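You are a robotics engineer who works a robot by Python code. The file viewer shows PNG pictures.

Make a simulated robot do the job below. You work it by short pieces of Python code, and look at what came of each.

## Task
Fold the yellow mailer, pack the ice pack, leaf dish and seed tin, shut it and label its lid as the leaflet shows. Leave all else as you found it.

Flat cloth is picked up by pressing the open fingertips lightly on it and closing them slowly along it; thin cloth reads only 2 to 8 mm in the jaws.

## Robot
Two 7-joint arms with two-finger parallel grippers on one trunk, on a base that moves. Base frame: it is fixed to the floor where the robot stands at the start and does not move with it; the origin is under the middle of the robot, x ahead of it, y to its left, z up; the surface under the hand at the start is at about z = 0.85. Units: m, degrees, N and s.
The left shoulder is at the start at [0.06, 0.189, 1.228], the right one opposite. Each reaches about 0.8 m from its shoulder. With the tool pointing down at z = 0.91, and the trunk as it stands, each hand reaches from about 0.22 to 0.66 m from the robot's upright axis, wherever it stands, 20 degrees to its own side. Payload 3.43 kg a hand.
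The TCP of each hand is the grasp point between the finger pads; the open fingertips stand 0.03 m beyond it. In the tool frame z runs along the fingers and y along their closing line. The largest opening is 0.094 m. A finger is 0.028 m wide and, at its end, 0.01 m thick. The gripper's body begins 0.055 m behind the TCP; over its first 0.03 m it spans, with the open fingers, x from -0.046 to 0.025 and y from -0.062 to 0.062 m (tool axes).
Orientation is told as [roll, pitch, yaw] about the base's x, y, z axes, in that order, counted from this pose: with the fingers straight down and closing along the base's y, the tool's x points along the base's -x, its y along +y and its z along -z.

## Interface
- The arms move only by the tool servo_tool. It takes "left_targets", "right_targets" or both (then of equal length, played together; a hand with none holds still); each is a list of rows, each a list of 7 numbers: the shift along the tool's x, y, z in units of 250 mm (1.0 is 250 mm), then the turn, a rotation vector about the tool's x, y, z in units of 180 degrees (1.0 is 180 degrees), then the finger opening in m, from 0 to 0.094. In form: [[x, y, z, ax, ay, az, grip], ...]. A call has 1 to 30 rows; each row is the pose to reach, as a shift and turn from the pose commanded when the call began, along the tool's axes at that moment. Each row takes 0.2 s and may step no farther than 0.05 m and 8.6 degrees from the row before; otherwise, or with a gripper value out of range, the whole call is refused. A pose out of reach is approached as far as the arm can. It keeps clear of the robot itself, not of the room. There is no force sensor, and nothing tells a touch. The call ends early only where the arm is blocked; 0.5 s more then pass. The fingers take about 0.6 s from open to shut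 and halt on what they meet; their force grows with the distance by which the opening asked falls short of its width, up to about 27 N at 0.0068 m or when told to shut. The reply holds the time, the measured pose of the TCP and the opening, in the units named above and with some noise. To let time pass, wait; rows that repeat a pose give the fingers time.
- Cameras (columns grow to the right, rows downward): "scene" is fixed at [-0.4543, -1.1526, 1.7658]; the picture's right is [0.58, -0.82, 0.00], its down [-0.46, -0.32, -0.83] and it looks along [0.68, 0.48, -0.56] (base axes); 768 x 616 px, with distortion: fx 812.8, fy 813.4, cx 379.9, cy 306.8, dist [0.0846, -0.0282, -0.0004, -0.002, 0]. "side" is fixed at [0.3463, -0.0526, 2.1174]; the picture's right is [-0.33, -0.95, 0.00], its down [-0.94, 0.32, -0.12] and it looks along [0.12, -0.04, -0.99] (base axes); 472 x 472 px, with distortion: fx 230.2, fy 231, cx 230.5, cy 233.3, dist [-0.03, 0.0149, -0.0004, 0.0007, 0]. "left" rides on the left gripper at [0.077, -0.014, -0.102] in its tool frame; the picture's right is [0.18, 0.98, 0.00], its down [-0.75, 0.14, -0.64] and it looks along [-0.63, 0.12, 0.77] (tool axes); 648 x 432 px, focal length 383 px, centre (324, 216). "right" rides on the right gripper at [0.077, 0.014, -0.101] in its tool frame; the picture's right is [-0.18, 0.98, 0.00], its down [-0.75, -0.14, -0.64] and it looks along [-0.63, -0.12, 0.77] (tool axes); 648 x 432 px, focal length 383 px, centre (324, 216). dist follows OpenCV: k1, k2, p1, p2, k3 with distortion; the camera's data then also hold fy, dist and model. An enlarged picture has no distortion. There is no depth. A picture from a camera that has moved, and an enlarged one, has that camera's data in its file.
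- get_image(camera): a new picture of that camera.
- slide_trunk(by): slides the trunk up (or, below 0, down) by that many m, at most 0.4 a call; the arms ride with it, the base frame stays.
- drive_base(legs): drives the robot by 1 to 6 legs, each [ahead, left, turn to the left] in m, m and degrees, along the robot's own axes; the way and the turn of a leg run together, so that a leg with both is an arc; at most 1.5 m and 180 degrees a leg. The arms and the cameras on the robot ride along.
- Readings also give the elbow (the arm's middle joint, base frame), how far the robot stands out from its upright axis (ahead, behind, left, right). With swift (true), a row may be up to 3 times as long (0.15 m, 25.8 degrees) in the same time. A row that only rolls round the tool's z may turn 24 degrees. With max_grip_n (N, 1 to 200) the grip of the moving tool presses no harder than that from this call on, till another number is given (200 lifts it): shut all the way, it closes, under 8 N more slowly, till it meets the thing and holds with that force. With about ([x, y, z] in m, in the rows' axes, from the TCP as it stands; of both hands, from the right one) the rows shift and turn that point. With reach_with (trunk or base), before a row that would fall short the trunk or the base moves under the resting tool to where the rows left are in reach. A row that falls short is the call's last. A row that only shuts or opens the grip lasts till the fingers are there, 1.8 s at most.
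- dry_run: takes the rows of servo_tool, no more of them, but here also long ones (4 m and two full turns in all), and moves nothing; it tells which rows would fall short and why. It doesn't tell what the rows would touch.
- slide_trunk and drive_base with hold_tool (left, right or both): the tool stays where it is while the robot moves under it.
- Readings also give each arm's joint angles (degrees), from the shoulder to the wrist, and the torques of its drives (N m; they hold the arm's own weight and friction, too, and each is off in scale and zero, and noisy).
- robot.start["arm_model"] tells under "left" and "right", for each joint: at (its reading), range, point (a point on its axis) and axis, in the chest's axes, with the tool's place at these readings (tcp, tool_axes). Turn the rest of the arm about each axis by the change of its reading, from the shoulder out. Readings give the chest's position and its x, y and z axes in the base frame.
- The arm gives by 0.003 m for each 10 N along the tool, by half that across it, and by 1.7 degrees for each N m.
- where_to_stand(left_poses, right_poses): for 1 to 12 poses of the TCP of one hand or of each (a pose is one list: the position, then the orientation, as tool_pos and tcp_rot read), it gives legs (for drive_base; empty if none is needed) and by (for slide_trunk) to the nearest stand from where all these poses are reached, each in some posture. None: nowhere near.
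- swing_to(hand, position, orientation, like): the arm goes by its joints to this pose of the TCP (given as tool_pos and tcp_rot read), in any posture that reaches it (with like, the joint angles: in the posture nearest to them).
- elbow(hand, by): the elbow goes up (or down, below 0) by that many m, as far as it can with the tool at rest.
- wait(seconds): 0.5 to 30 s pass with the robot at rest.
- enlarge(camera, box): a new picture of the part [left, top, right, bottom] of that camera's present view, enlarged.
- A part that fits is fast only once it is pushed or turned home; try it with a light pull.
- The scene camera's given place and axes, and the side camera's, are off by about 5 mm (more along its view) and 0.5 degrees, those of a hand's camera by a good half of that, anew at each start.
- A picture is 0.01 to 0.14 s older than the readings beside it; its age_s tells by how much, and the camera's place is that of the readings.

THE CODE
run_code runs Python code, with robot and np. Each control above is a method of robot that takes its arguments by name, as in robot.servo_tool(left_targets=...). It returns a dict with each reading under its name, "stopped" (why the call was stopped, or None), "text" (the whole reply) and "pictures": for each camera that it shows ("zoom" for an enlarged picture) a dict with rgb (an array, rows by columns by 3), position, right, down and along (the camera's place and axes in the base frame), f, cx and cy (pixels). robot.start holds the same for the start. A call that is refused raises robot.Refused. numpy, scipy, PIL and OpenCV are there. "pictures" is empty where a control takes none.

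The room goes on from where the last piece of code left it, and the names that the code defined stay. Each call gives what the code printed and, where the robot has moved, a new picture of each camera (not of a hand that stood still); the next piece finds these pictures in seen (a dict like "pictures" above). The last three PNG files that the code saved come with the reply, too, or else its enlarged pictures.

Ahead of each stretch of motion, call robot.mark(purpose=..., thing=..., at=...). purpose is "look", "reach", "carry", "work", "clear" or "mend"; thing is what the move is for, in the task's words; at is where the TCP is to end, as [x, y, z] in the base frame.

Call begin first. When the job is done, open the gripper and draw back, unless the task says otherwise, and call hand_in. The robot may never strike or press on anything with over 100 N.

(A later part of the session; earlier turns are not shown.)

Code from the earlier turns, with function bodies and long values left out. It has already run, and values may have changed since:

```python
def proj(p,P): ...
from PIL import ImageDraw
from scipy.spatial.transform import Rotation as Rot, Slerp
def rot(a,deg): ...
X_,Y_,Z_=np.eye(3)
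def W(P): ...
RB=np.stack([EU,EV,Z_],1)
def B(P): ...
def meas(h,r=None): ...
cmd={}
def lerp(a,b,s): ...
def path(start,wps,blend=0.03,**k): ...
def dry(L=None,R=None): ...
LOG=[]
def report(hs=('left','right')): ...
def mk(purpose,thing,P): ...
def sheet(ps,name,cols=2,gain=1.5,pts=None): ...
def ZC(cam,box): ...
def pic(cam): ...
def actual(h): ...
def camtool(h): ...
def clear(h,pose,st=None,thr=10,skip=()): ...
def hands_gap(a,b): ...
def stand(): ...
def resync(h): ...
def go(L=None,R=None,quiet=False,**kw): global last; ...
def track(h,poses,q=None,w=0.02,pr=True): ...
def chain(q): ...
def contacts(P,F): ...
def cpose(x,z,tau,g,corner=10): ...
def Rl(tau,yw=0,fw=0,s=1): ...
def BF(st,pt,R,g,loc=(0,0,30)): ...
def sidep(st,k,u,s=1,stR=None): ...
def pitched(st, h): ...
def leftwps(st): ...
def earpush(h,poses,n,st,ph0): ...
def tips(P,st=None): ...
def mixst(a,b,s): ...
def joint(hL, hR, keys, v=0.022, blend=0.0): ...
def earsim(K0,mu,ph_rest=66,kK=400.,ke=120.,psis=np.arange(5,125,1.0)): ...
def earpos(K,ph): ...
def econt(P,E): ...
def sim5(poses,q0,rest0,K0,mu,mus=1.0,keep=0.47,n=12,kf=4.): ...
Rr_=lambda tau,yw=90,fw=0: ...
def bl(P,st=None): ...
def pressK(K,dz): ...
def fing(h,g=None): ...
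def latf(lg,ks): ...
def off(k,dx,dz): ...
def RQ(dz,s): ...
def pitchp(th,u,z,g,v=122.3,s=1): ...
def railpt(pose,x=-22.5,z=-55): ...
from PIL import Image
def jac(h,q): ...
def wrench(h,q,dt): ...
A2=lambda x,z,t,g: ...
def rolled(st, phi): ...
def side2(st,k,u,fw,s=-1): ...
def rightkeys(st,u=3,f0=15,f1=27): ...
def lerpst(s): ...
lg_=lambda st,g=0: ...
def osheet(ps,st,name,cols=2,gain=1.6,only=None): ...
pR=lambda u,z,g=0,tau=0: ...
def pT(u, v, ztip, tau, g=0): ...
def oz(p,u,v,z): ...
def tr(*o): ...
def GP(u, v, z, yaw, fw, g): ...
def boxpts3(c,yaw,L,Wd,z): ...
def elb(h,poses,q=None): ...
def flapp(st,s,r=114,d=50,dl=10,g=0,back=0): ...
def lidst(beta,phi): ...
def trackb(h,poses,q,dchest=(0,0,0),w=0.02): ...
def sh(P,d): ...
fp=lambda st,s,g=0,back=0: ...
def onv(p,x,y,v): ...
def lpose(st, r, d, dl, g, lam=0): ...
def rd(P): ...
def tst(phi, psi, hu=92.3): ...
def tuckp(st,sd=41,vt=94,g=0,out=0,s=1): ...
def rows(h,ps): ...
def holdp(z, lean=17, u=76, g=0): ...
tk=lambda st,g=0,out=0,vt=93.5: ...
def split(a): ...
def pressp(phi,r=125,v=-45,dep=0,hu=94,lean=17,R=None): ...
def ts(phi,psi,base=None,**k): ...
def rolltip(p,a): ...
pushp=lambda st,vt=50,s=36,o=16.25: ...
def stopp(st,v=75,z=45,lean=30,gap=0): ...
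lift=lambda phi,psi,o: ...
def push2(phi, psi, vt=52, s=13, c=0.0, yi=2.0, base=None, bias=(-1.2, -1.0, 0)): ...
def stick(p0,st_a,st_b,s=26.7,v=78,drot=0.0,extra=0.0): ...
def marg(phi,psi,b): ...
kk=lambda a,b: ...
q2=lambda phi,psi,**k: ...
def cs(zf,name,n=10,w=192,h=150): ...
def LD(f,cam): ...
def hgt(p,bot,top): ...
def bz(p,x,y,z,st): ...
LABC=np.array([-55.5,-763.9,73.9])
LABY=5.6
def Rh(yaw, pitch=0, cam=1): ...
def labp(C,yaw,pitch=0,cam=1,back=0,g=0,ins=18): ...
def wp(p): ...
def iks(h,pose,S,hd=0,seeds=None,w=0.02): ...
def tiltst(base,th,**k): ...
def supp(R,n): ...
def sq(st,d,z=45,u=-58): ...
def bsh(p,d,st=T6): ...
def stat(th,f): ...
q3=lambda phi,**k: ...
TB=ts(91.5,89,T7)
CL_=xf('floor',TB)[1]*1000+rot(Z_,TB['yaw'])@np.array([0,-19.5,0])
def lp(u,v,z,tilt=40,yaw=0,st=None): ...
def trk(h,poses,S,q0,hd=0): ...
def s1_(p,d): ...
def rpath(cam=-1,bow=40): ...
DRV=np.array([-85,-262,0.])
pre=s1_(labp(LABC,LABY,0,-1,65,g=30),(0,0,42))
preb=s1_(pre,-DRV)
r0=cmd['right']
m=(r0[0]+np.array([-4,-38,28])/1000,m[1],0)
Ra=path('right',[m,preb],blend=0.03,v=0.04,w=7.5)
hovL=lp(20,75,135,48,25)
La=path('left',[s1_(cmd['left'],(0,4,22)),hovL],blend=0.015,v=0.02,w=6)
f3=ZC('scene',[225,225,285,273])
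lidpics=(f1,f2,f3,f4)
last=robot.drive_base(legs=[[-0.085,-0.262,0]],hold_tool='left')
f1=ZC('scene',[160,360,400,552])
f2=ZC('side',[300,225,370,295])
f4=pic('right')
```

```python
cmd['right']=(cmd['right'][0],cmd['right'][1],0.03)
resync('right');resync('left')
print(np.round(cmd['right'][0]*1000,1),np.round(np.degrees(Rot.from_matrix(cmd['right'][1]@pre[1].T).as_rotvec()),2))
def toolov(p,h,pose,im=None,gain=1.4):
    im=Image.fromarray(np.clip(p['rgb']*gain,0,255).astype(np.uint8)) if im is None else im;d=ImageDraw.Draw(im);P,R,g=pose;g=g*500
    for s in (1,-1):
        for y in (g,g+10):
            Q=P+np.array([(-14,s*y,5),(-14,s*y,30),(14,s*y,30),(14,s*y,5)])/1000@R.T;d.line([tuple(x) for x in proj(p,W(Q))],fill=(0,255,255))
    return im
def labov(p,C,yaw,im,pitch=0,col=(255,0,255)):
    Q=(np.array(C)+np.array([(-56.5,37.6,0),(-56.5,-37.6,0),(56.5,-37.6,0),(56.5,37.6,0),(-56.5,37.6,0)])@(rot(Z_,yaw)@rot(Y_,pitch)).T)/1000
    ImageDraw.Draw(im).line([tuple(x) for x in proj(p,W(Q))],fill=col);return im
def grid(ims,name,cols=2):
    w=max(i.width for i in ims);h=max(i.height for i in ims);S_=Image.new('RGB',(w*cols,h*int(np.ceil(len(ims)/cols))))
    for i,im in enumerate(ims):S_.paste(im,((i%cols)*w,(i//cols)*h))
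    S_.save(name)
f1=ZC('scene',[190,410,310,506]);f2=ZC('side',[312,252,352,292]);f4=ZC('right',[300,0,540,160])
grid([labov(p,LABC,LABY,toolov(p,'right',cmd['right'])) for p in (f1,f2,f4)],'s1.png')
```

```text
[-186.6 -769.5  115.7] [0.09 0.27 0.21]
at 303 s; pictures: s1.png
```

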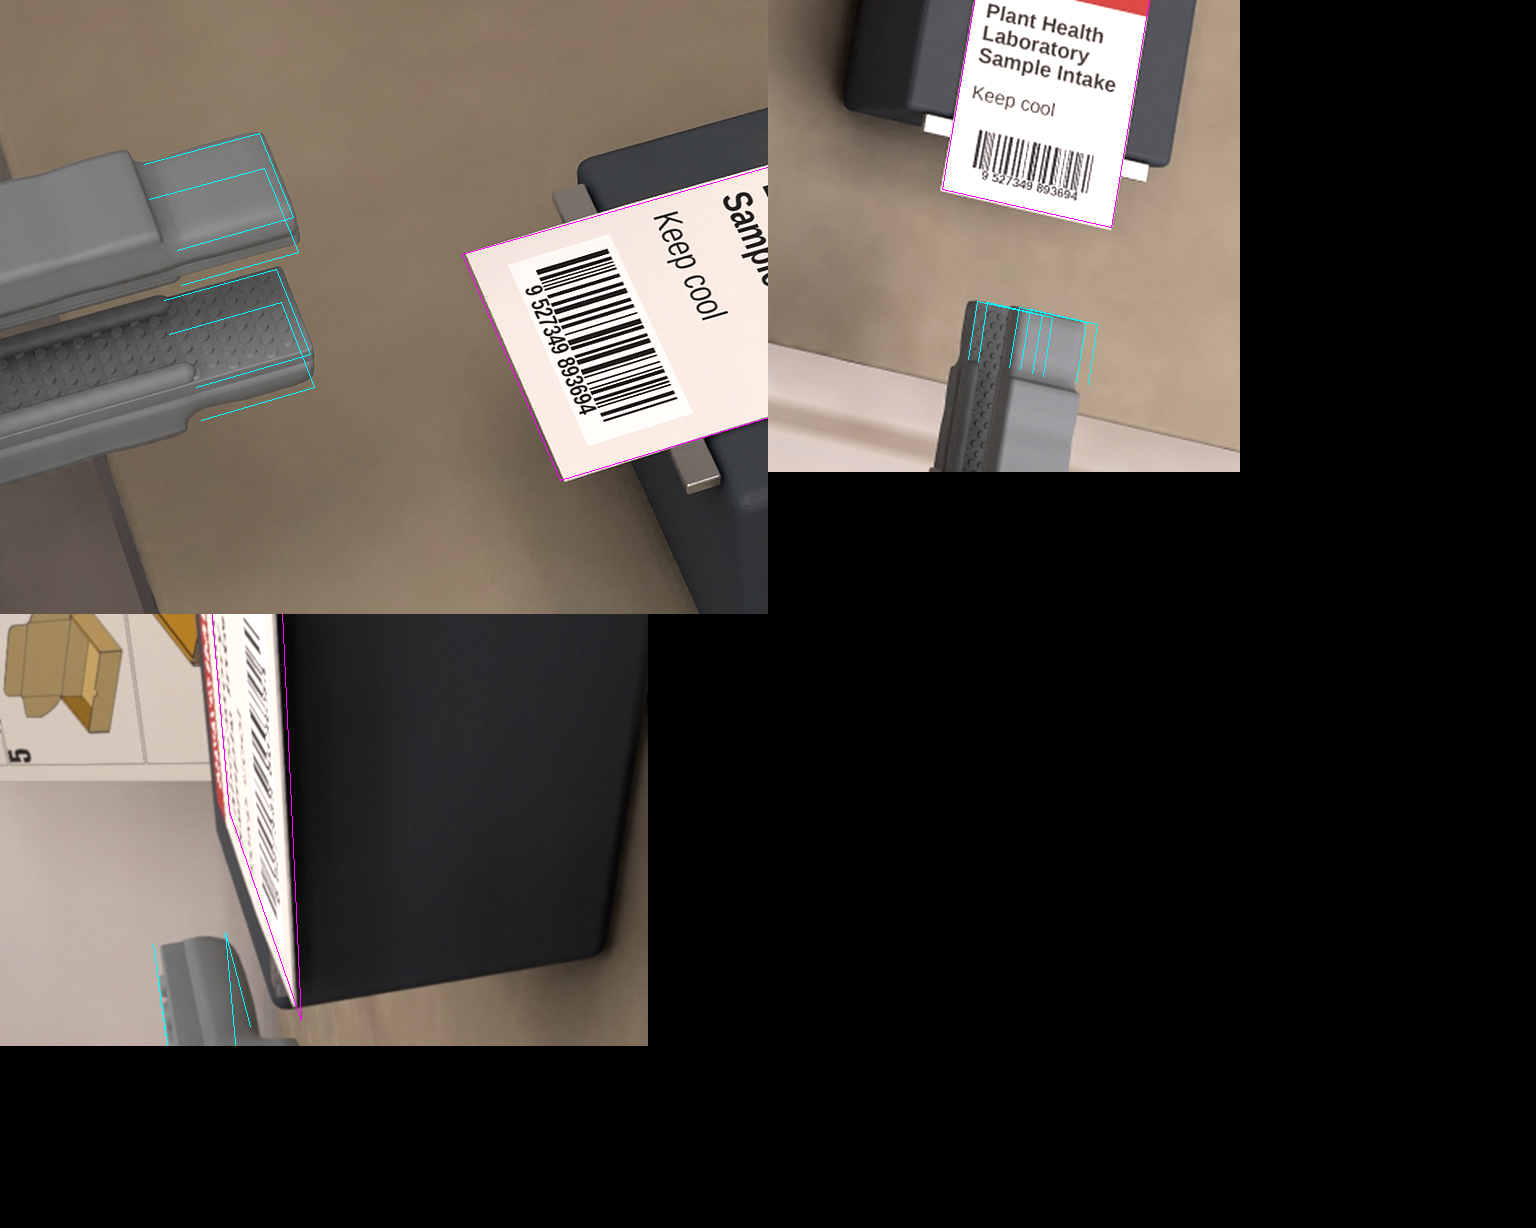

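```python
cor=(0,-2,1.0)
gp=s1_(labp(LABC,LABY,0,-1,0,g=20,ins=19),cor);g1=s1_(labp(LABC,LABY,0,-1,36,g=20,ins=19),cor)
R=path('right',[g1,gp],blend=0.012,v=0.016)
for p in R: print(np.round((p[0]+p[1][:,2]*.03)*1000),round(p[2]*1000))
if dry(None,R):
    mk('reach','label',gp[0]);go(None,R)
    f1=ZC('scene',[230,420,330,500]);f2=ZC('side',[315,245,355,285]);f4=ZC('right',[200,40,440,200])
    grid([labov(p,LABC,LABY,toolov(p,'right',cmd['right'])) for p in (f1,f2)]+[Image.fromarray(f4['rgb'])],'s1.png')
```

```text
[-152. -768.  109.] 28
[-144. -769.   97.] 26
[-136. -771.   86.] 23
[-126. -772.   77.] 20
[-112. -771.   75.] 20
[ -98. -770.   75.] 20
[ -93. -770.   75.] 20
dry 7 rows: every row is in reach
t 304.7 chest [-519.1 -258.7  510. ]
right cmd [-122.7 -772.5   74.9] err [ 1.7 -0.1  0.9] rot [ 0.  -0.1 -0. ] gap 0.0196 q [69.3, 119.5, -0.1, 44.1, -75.0, -85.9, -74.0] tq [0.07, -14.05, -7.55, -2.44, 0.18, -0.98, 0.09]
at 305 s; pictures: scene, right, side, s1.png
```

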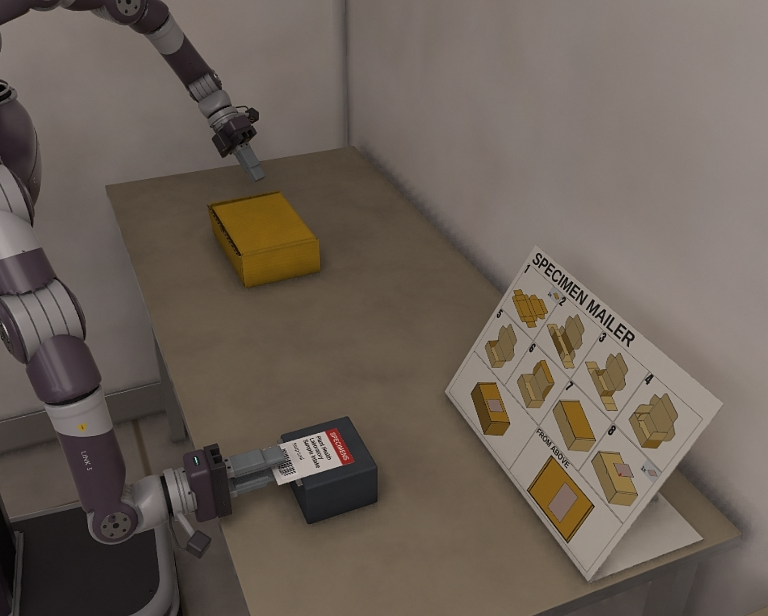

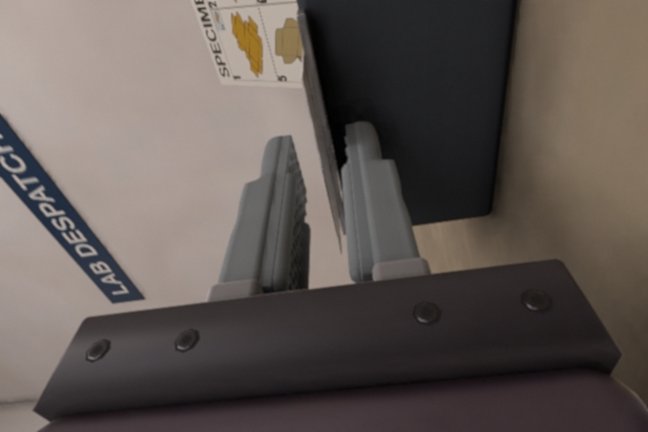

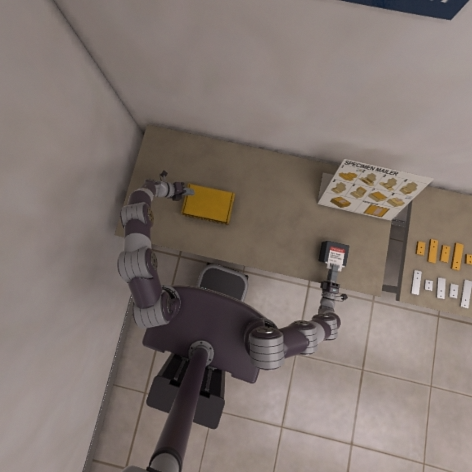

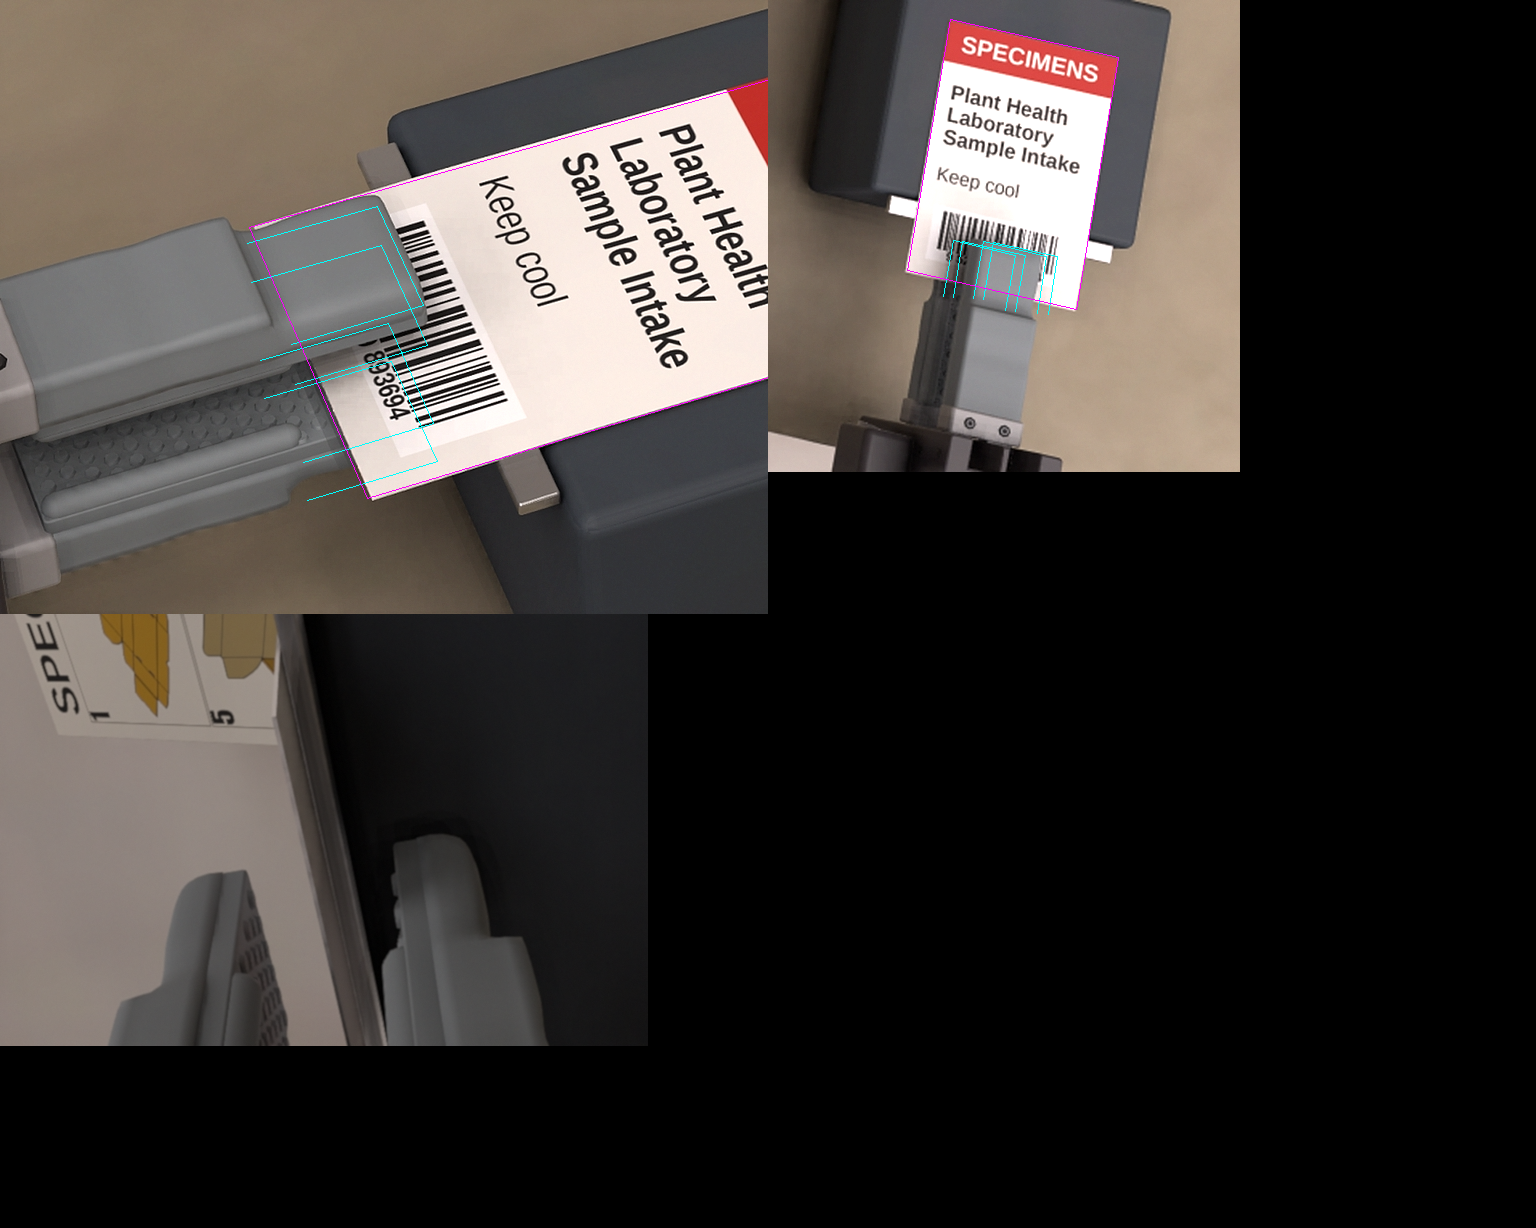

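```python
f5=ZC('right',[270,170,390,270]);Image.fromarray(np.clip(f5['rgb']*2.0,0,255).astype(np.uint8)).save('s1.png')
pf=pic('right');Pc,Rc=camtool('right')
def ray_tool(p,x,y,Pc,Rc):
    d=p['along']+p['right']*(x-p['cx'])/p['f']+p['down']*(y-p['cy'])/p['f'];o=B(p['position']);d=RB.T@d
    return Rc.T@(o-Pc)*1000,Rc.T@d
def at_tool(p,x,y,ax,val,Pc=None,Rc=None):
    o,d=ray_tool(p,x,y,Pc,Rc);return np.round(o+d*(val-o[ax])/d[ax],1)
print('label corner',at_tool(pf,341,253,0,-37.6,Pc,Rc),'edge',at_tool(f4,276,717-614,2,10,Pc,Rc))
print('upper pad tip',at_tool(f4,246,871-614,0,14,Pc,Rc),'lower pad tip',at_tool(f4,394,843-614,0,14,Pc,Rc))
```

```text
label corner [-37.6   0.   14.4] edge [41.3  0.9 10. ]
upper pad tip [ 14.  -10.5  29.3] lower pad tip [14.  10.7 30.1]
at 305 s; pictures: s1.png
```

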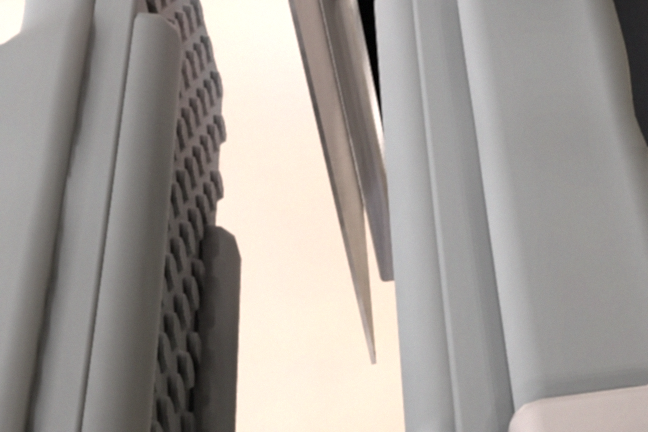

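```python
p=cmd['right']
mk('carry','label',labp(CL_,TB['yaw'],7,-1)[0])
go(None,[(p[0],p[1],0.0)],max_grip_n=15)
print(last['right_finger_gap'])
p=cmd['right']
go(None,path('right',[s1_(p,(-3,3,25))],v=0.008))
f1=ZC('scene',[230,390,390,518]);f2=ZC('side',[312,232,362,282]);f4=pic('right')
sheet([f1,f2,f4],'s1.png',gain=1.4)
```

```text
t 305.6 chest [-519.2 -258.4  510. ]
right cmd [-122.7 -772.5   74.9] err [ 1.9 -0.   1. ] rot [0.  0.  0.1] gap 0.0004 q [69.2, 119.3, 0.0, 44.2, -74.9, -85.7, -74.0] tq [-0.35, -13.09, -7.21, -1.95, 0.0, -0.8, 0.2]
0.0004
t 306.9 chest [-519.  -258.7  510. ]
right cmd [-125.7 -769.5   99.9] err [ 0.8  1.  -0.5] rot [0.2 0.1 0. ] gap 0.0004 q [69.6, 110.1, 4.4, 54.4, -75.0, -87.1, -79.1] tq [0.53, -14.36, -7.38, -2.42, -0.04, -1.14, 0.08]
at 307 s; pictures: scene, right, side, s1.png
```

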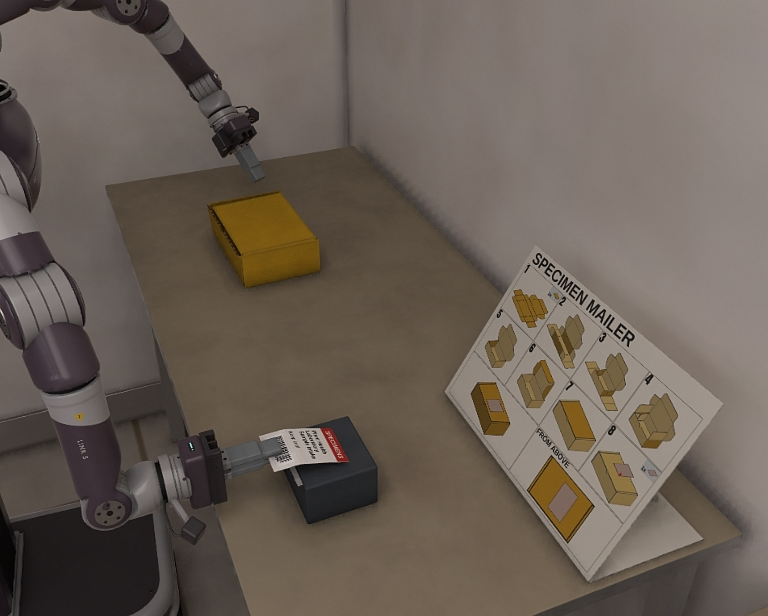

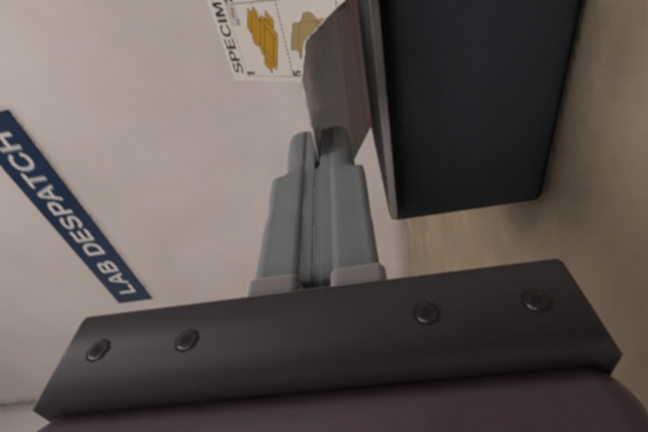

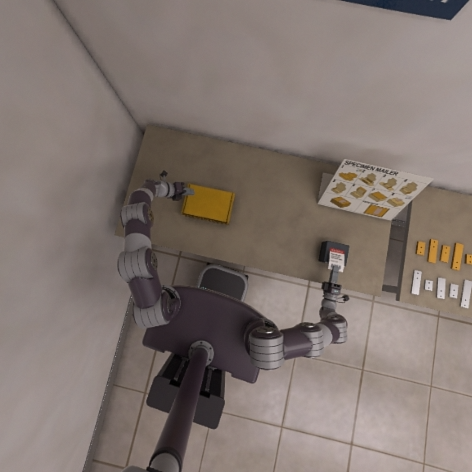

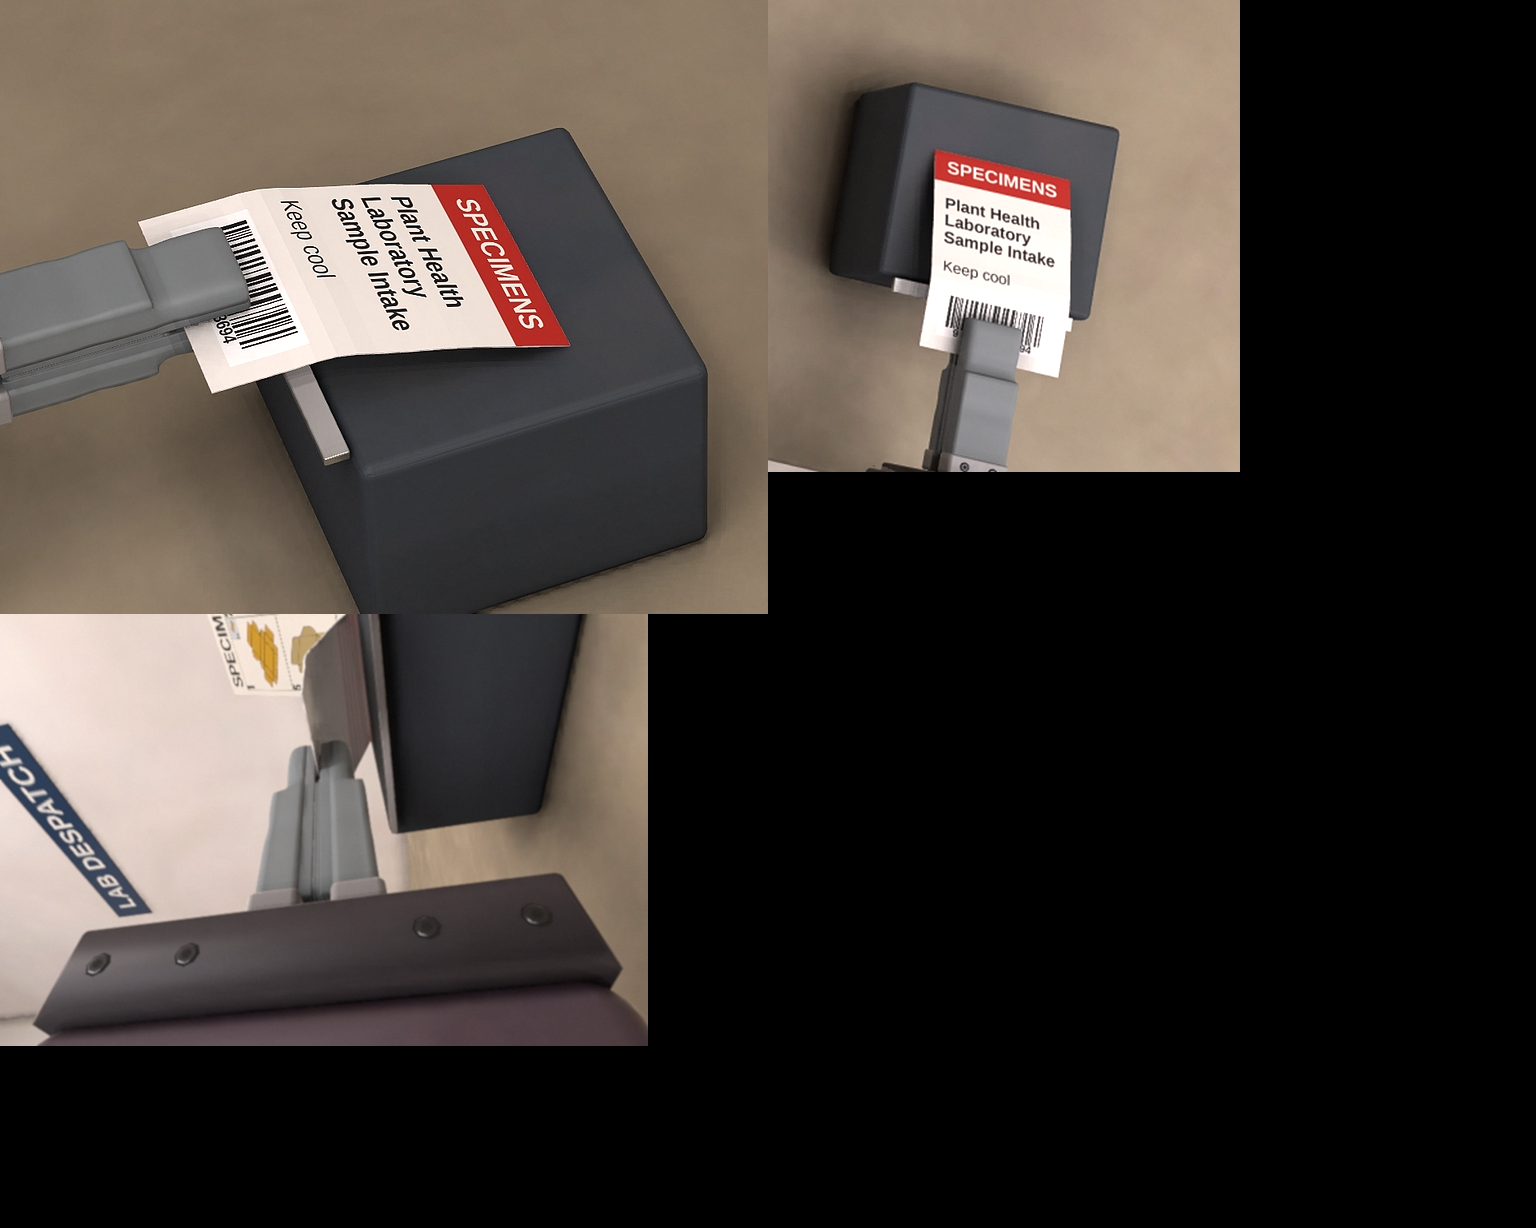

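```python
Pc=actual('right');Rc=cmd['right'][1]
for nm,a,b in (('nearL',(138,222),(920-768,346)),('nearR',(212,393),(1058-768,377)),('farR',(570,346),(1070-768,180)),('farL',(484,185),(936-768,150)),('k1L',(259,190),(932-768,277)),('k1R',(336,357),(1070-768,307))):
    X,e=tr((f1,)+a,(f2,)+b);print(nm,X,e,'tool',np.round(Rc.T@(X-Pc*1000),1))
print(np.round(Pc*1000,1))
# lid corners from the earlier pictures
g1_,g2_=lidpics[0],lidpics[1]
for nm,a,b in (('FL',(98,150),(826-768,254)),('BR',(657,317),(1155-768,121)),('BL',(465,70),(870-768,62)),('FR',(251,407),(1118-768,315))):
    X,e=tr((g1_,)+a,(g2_,)+b);print(nm,X,e,np.round(bl(X/1000,TB),1))
```

```text
nearL [-119.3 -729.5   98.6] [0.8 0.8] tool [-38.4   0.6   9.6]
nearR [-111.8 -804.4   97.5] [0.7 0.7] tool [36.9  1.7  9.8]
farR [  -3.2 -794.    74.1] [0.6 0.6] tool [ 37.2  25.1 118.9]
farL [ -10.4 -719.2   74.6] [1. 1.] tool [-38.   24.6 119. ]
k1L [ -81.8 -726.    98.2] [0.9 0.9] tool [-38.2   1.   47.3]
k1R [ -74.3 -800.9   97.5] [0.2 0.2] tool [37.1  1.7 47.4]
[-125.1 -768.6   99.2]
FL [-77.6  58.4  73.4] [0.5 0.5] [-79.  113.4  74. ]
BR [ 104.4 -151.2   77.7] [0.3 0.3] [  78.6 -115.2   78.3]
BL [78.  76.9 78.1] [0.2 0.2] [ 77.7 114.4  78.7]
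FR [ -52.6 -172.8   78. ] [1.2 1.2] [ -79.9 -119.1   78.6]
at 307 s; pictures: none, as the robot has not moved
```

```python
def plc(zt,unear,pitch=7,g=0,v=-19.5,dyaw=0):
    # label's near edge centre (tool (-0.6,0,9.7)) at box (unear,v), fingertips at height zt
    R=Rh(dyaw,pitch,-1);zn=zt+20.3*np.sin(np.radians(pitch));return BF(TB,(unear,v,zn+0.6),R,g,(-0.6,0,9.7))
p=cmd['right'];e=plc(135,-48,3)
a=s1_(p,(0,8,48));mids=[s1_(lerp(a,e,s),(70*np.sin(np.pi*s),0,10*np.sin(np.pi*s))) for s in np.linspace(0.1,0.9,9)]
R=path('right',[a]+mids+[e],blend=0.025,v=0.042)
print(len(R));o=track('right',R[::2]+[R[-1]]);print(min(hands_gap(cmd['left'],r) for r in R))
print([np.round(r[0]*1000).tolist() for r in R[:5]])
dry(None,R)
```

```text
19
[ 69 103   7  63 -75 -88 -83] 0.0
[ 61  93  14  77 -66 -92 -94] 0.0
[  47   90   19   84  -52  -97 -100] 0.0
[  29   89   21   88  -36 -104 -100] 0.0
[   9   89   22   89  -15 -108  -95] 0.0
[ -10   89   21   87    5 -105  -89] 0.0
[-27  90  18  84  22 -99 -86] 0.0
[-41  93  14  77  36 -90 -88] 0.0
[-52  98   8  67  47 -82 -96] 0.0
[ -58  104    2   56   54  -76 -104] 0.0
[ -58  104    2   56   54  -76 -104] 0.0
79.97569510265647
[[-126.0, -765.0, 125.0], [-115.0, -738.0, 149.0], [-99.0, -700.0, 150.0], [-83.0, -661.0, 151.0], [-67.0, -622.0, 151.0]]
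dry 19 rows: right hand would fall short: row 19 (row 19: the arm would meet the robot's body; short by 0.016 m and 0.0 degrees; the last pose is in reach with the trunk moved by -0.05 m; with reach_with the robot looks for a place from which the rows are in reach)
at 307 s; pictures: scene, side
```

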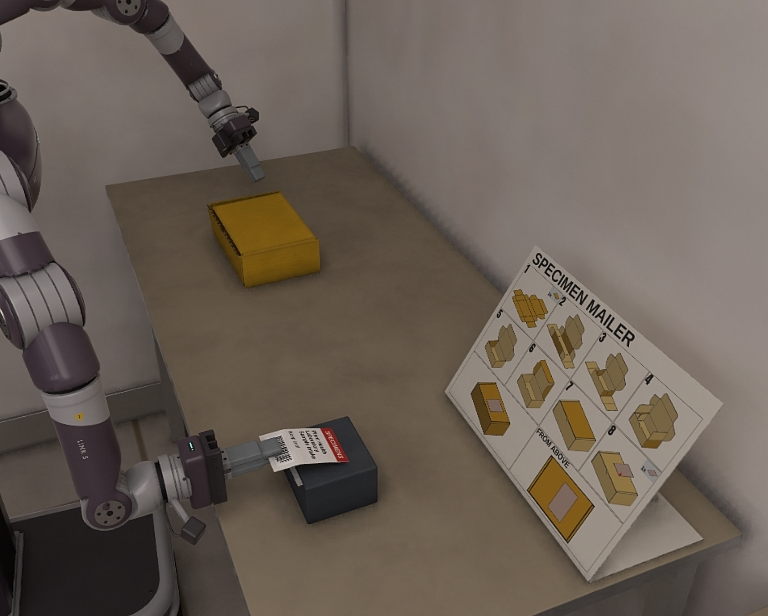

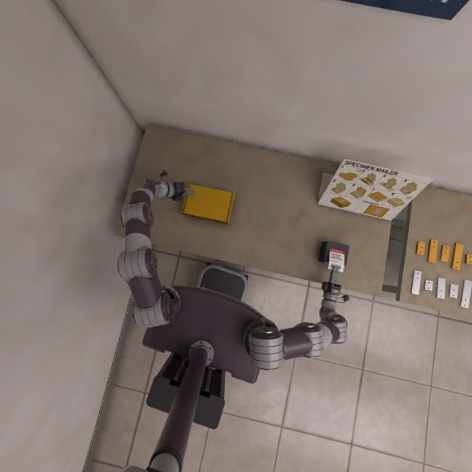

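```python
for dz in (70,100,130,160):
    ps_=[a]+mids+[e,plc(110,-52,5),plc(90,-55,7),plc(93,-100,7),plc(130,-115,7)]
    Rr=[s1_(x,(0,0,dz)) for x in ps_]
    print(dz,robot.dry_run(right_targets=rows('right',Rr))['text'][:330])
    print(np.round(track('right',Rr,pr=False)[-3][0]),np.round(track('right',Rr,pr=False)[-2][0]))
```

```text
70 every row is in reach
[ -59.   94.    4.   68.   55.  -75. -101.] [-64.  90.   7.  74.  59. -79. -97.]
100 every row is in reach
[ -59.   88.    5.   74.   55.  -75. -101.] [-64.  84.   8.  81.  59. -79. -96.]
130 every row is in reach
[ -59.   82.    6.   80.   55.  -76. -100.] [-64.  79.   8.  86.  59. -79. -96.]
160 every row is in reach
[ -59.   77.    5.   85.   55.  -76. -100.] [-64.  73.   8.  91.  59. -79. -96.]
at 307 s; pictures: scene, side
```

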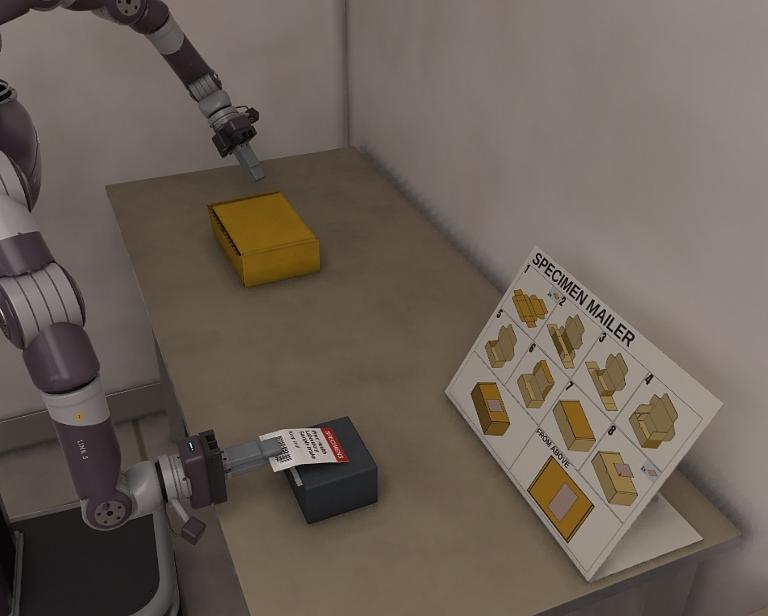

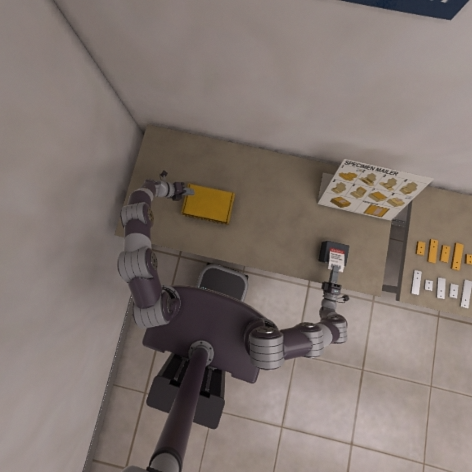

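```python
e2=s1_(e,(0,0,100));a=s1_(p,(0,10,50))
mids=[s1_(lerp(a,e2,s),(70*np.sin(np.pi*s),0,12*np.sin(np.pi*s))) for s in np.linspace(0.1,0.9,9)]
R=path('right',[a]+mids+[e2],blend=0.025,v=0.042)
print(len(R),min(hands_gap(cmd['left'],r) for r in R),min(q[5] for q,_ in track('right',R,pr=False)))
if dry(None,R):
    mk('carry','label',plc(90,-55)[0]);go(None,R)
    f1=ZC('scene',[190,110,350,238]);f2=ZC('side',[175,175,245,245]);f4=pic('right');f3=pic('left')
    sheet([f1,f2,f4,f3],'s1.png',gain=1.4)
```

```text
20 89.1944959270581 -109.46777729175128
dry 20 rows: every row is in reach
t 311.4 chest [-518.6 -255.8  506.1]
right cmd [-41.6 -71.9 236.6] err [ 0.3  2.2 -1.1] rot [ 0.1  0.1 -0.2] gap 0.0004 q [-58.2, 79.3, 10.6, 76.8, 53.8, -79.0, -100.5] tq [0.96, -17.39, -8.44, -2.24, -0.56, -1.03, 0.04]
at 311 s; pictures: scene, right, side, s1.png
```

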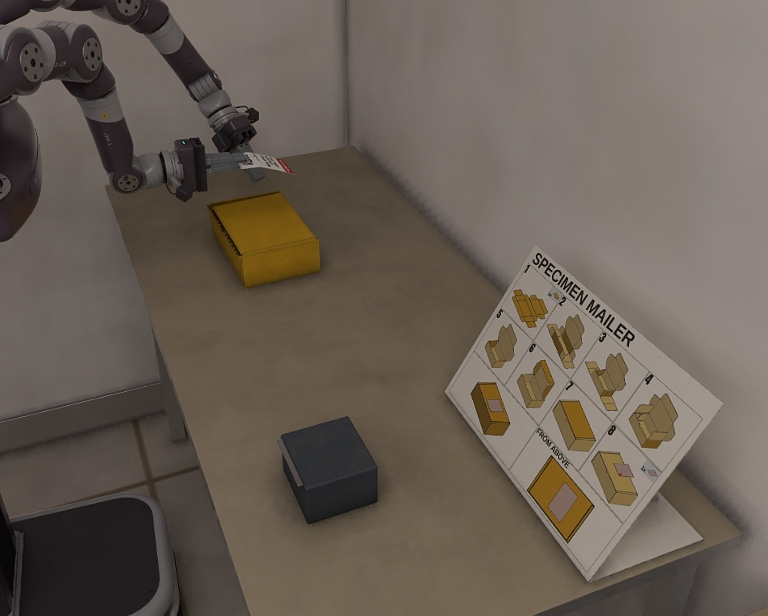

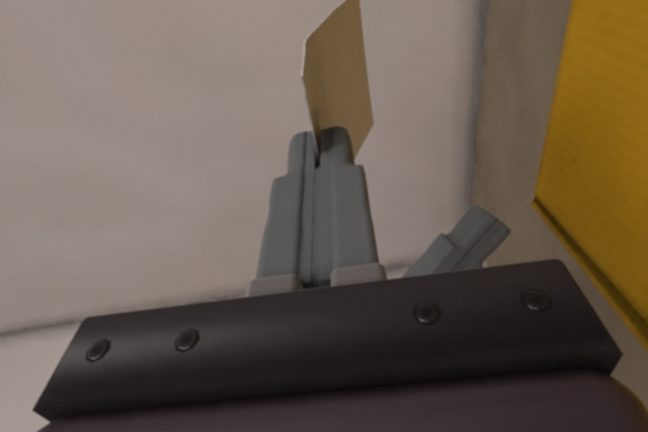

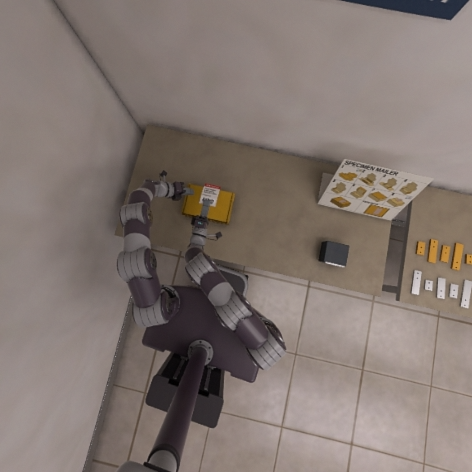

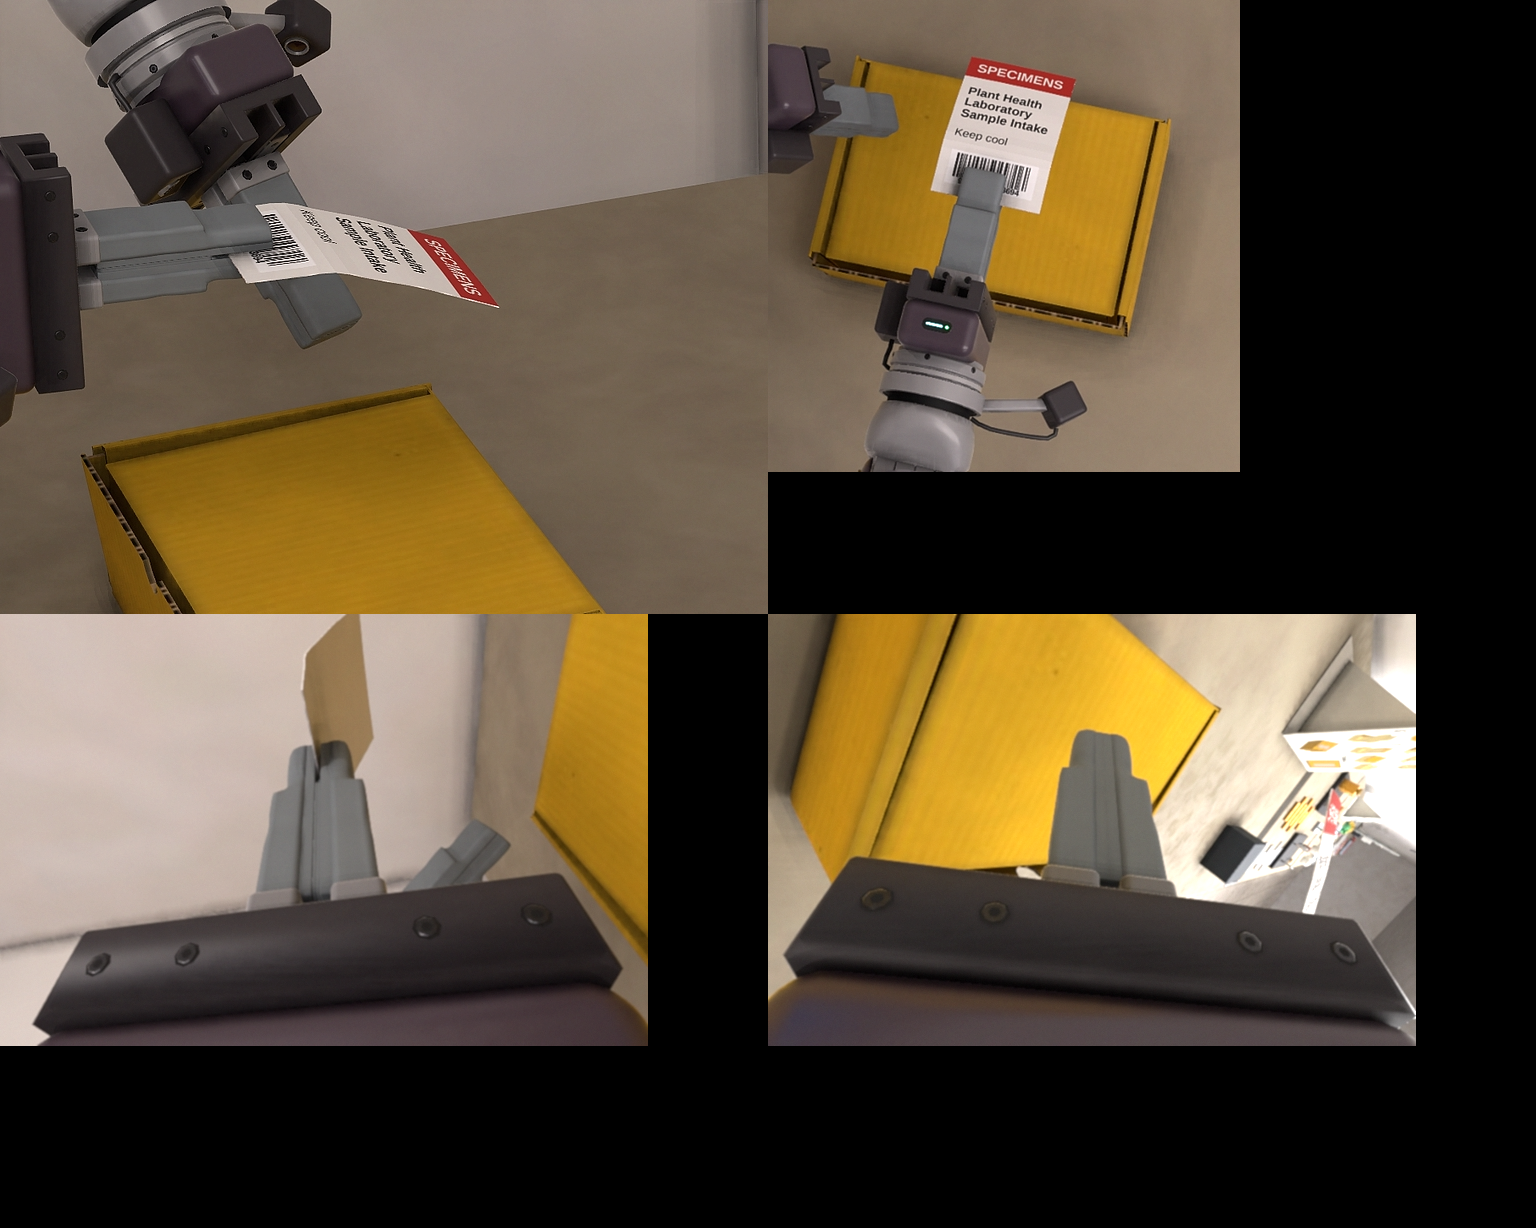

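```python
z0_=stand()[2]
last=robot.slide_trunk(by=-0.11,hold_tool='left');LOG.append(last);print(last['stopped'],np.round(stand()*1000,1),(stand()[2]-z0_)*1000)
cmd['right']=s1_(cmd['right'],(0,0,-110));report()
for h in ('left','right'): print(h,np.round((actual(h)-cmd[h][0])*1000,1))
f1=ZC('scene',[205,170,335,274]);f2=ZC('side',[180,175,240,235]);f4=pic('right');f3=pic('left')
sheet([f1,f2,f4,f3],'s1.png',gain=1.4)
```

```text
None [-518.5 -255.7  473.9] -32.2
left cmd [ 17.2  49.2 162.2] err [ 1.5  2.8 -1.4] rot [-0.1  0.  -0. ] gap 0.0 q [29.5, 57.2, 34.8, 54.2, -120.7, -51.2, -44.4] tq [-0.02, -17.68, -9.64, -4.21, 0.29, -0.49, -0.22]
right cmd [-41.6 -71.9 126.6] err [ 1.6 -0.1 57.8] rot [ 0.2  0.1 -0.2] gap 0.0004 q [-58.1, 87.0, 1.2, 79.3, 53.5, -79.4, -99.8] tq [0.27, -16.74, -8.89, -2.09, -0.45, -1.07, -0.01]
left [ 0.5  1.9 -0.5]
right [ 0.2  0.5 57.8]
at 314 s; pictures: scene, right, side, s1.png
```

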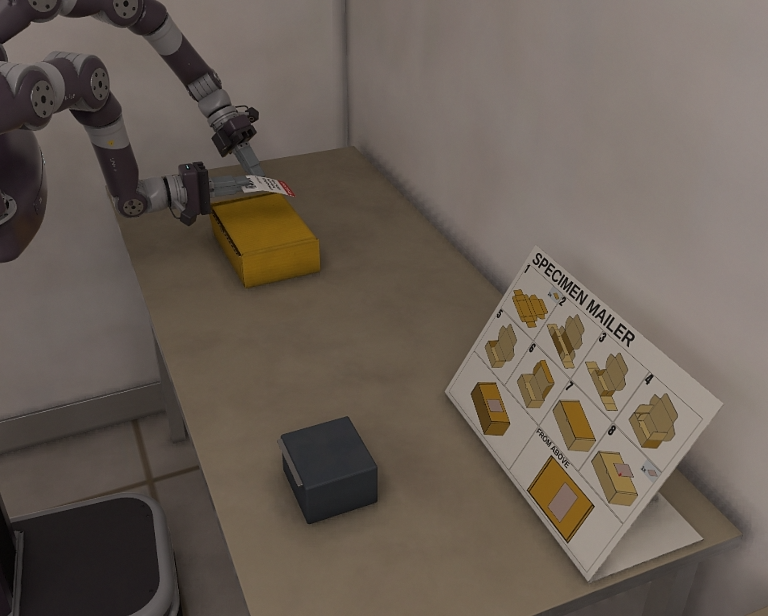

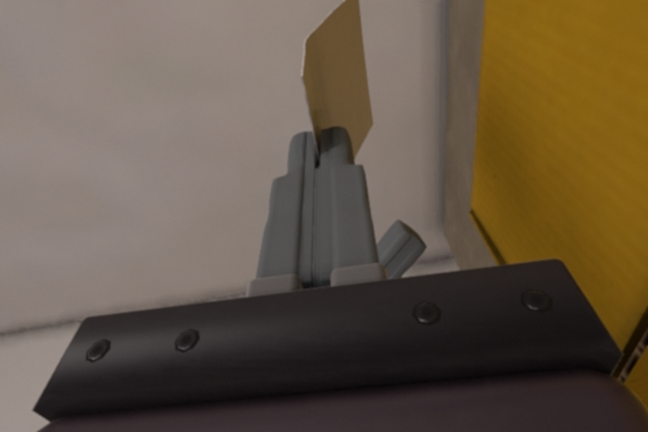

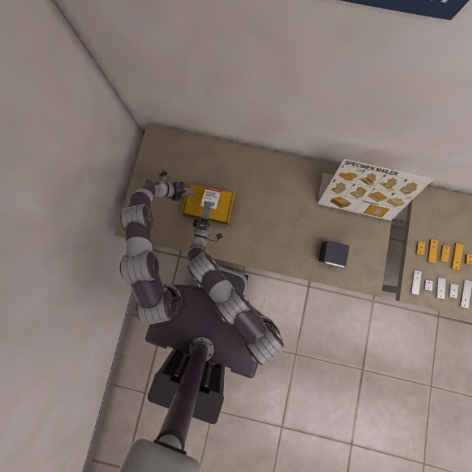

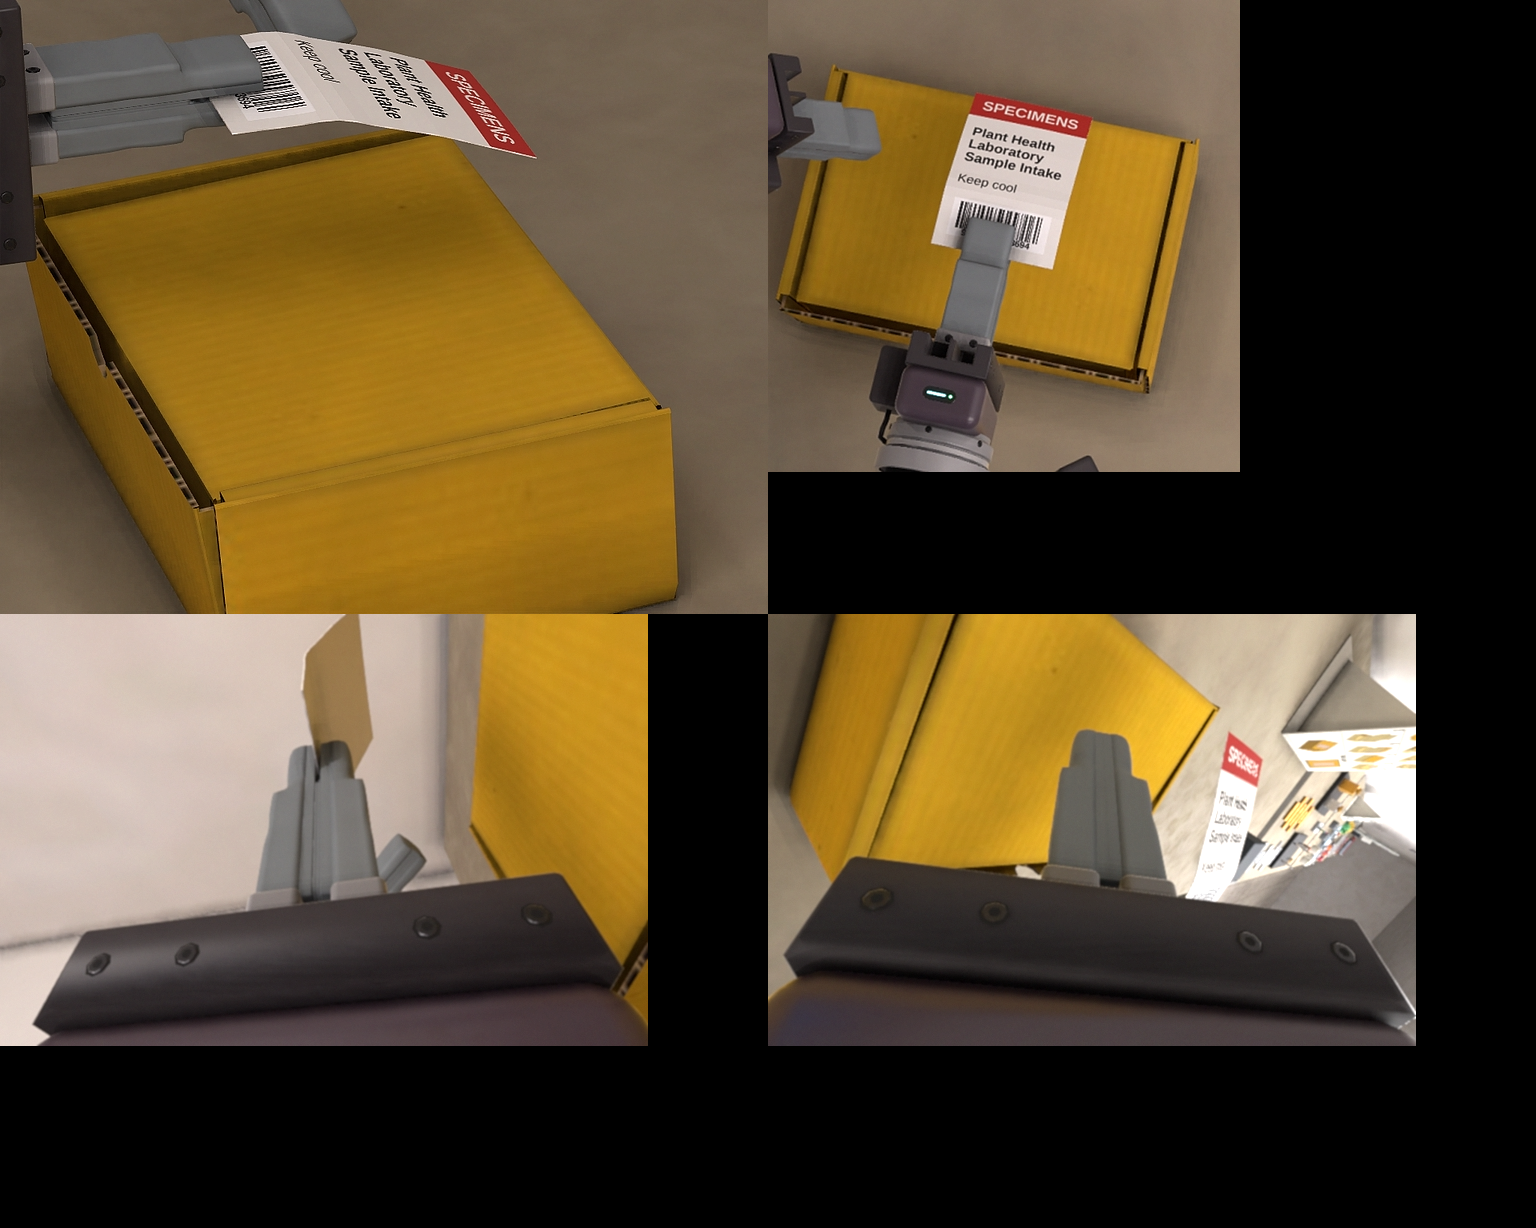

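```python
print(last['text'])
cmd['right']=s1_(cmd['right'],(0,0,57.8));resync('right');resync('left');report()
```

```text
t: 314.0
left_tool_pos: [0.7453, 0.0303, 1.0108]
left_tcp_rot: [42.2, -0.1, 174.2]
left_finger_gap: 0.0
left_joint angles: [29.5, 57.2, 34.8, 54.2, -120.7, -51.2, -44.4]
left_joint torques: [-0.02, -17.68, -9.64, -4.21, 0.29, -0.49, -0.22]
left_elbow: [0.5786, 0.1875, 1.3741]
right_tool_pos: [0.6233, -0.0326, 1.0344]
right_tcp_rot: [-86.9, -0.2, 58.8]
right_finger_gap: 0.0004
right_joint angles: [-58.1, 87.0, 1.2, 79.3, 53.5, -79.4, -99.8]
right_joint torques: [0.27, -16.74, -8.89, -2.09, -0.45, -1.07, -0.01]
right_elbow: [0.36, 0.0426, 1.3041]
right hand out of reach, approached as far as the arm can: row 1
trunk travel left (down, up): [-0.897, 0.093]
robot x, y, heading: [0.1294, 0.1156, -36.9]
stands out: [0.589, 0.264, 0.476, 0.277]
chest position: [0.1316, 0.1121, 1.3239]
chest axes: [[0.7992, -0.6011, -0.0018], [0.6011, 0.7992, -0.002], [0.0027, 0.0005, 1.0]]
left cmd [ 17.7  51.1 161.6] err [ 1.   0.9 -0.8] rot [-0. -0.  0.] gap 0.0 q [29.5, 57.2, 34.8, 54.2, -120.7, -51.2, -44.4] tq [-0.02, -17.68, -9.64, -4.21, 0.29, -0.49, -0.22]
right cmd [-41.3 -71.4 184.4] err [ 1.3 -0.7  0. ] rot [ 0.   0.  -0.1] gap 0.0004 q [-58.1, 87.0, 1.2, 79.3, 53.5, -79.4, -99.8] tq [0.27, -16.74, -8.89, -2.09, -0.45, -1.07, -0.01]
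at 314 s; pictures: none, as the robot has not moved
```

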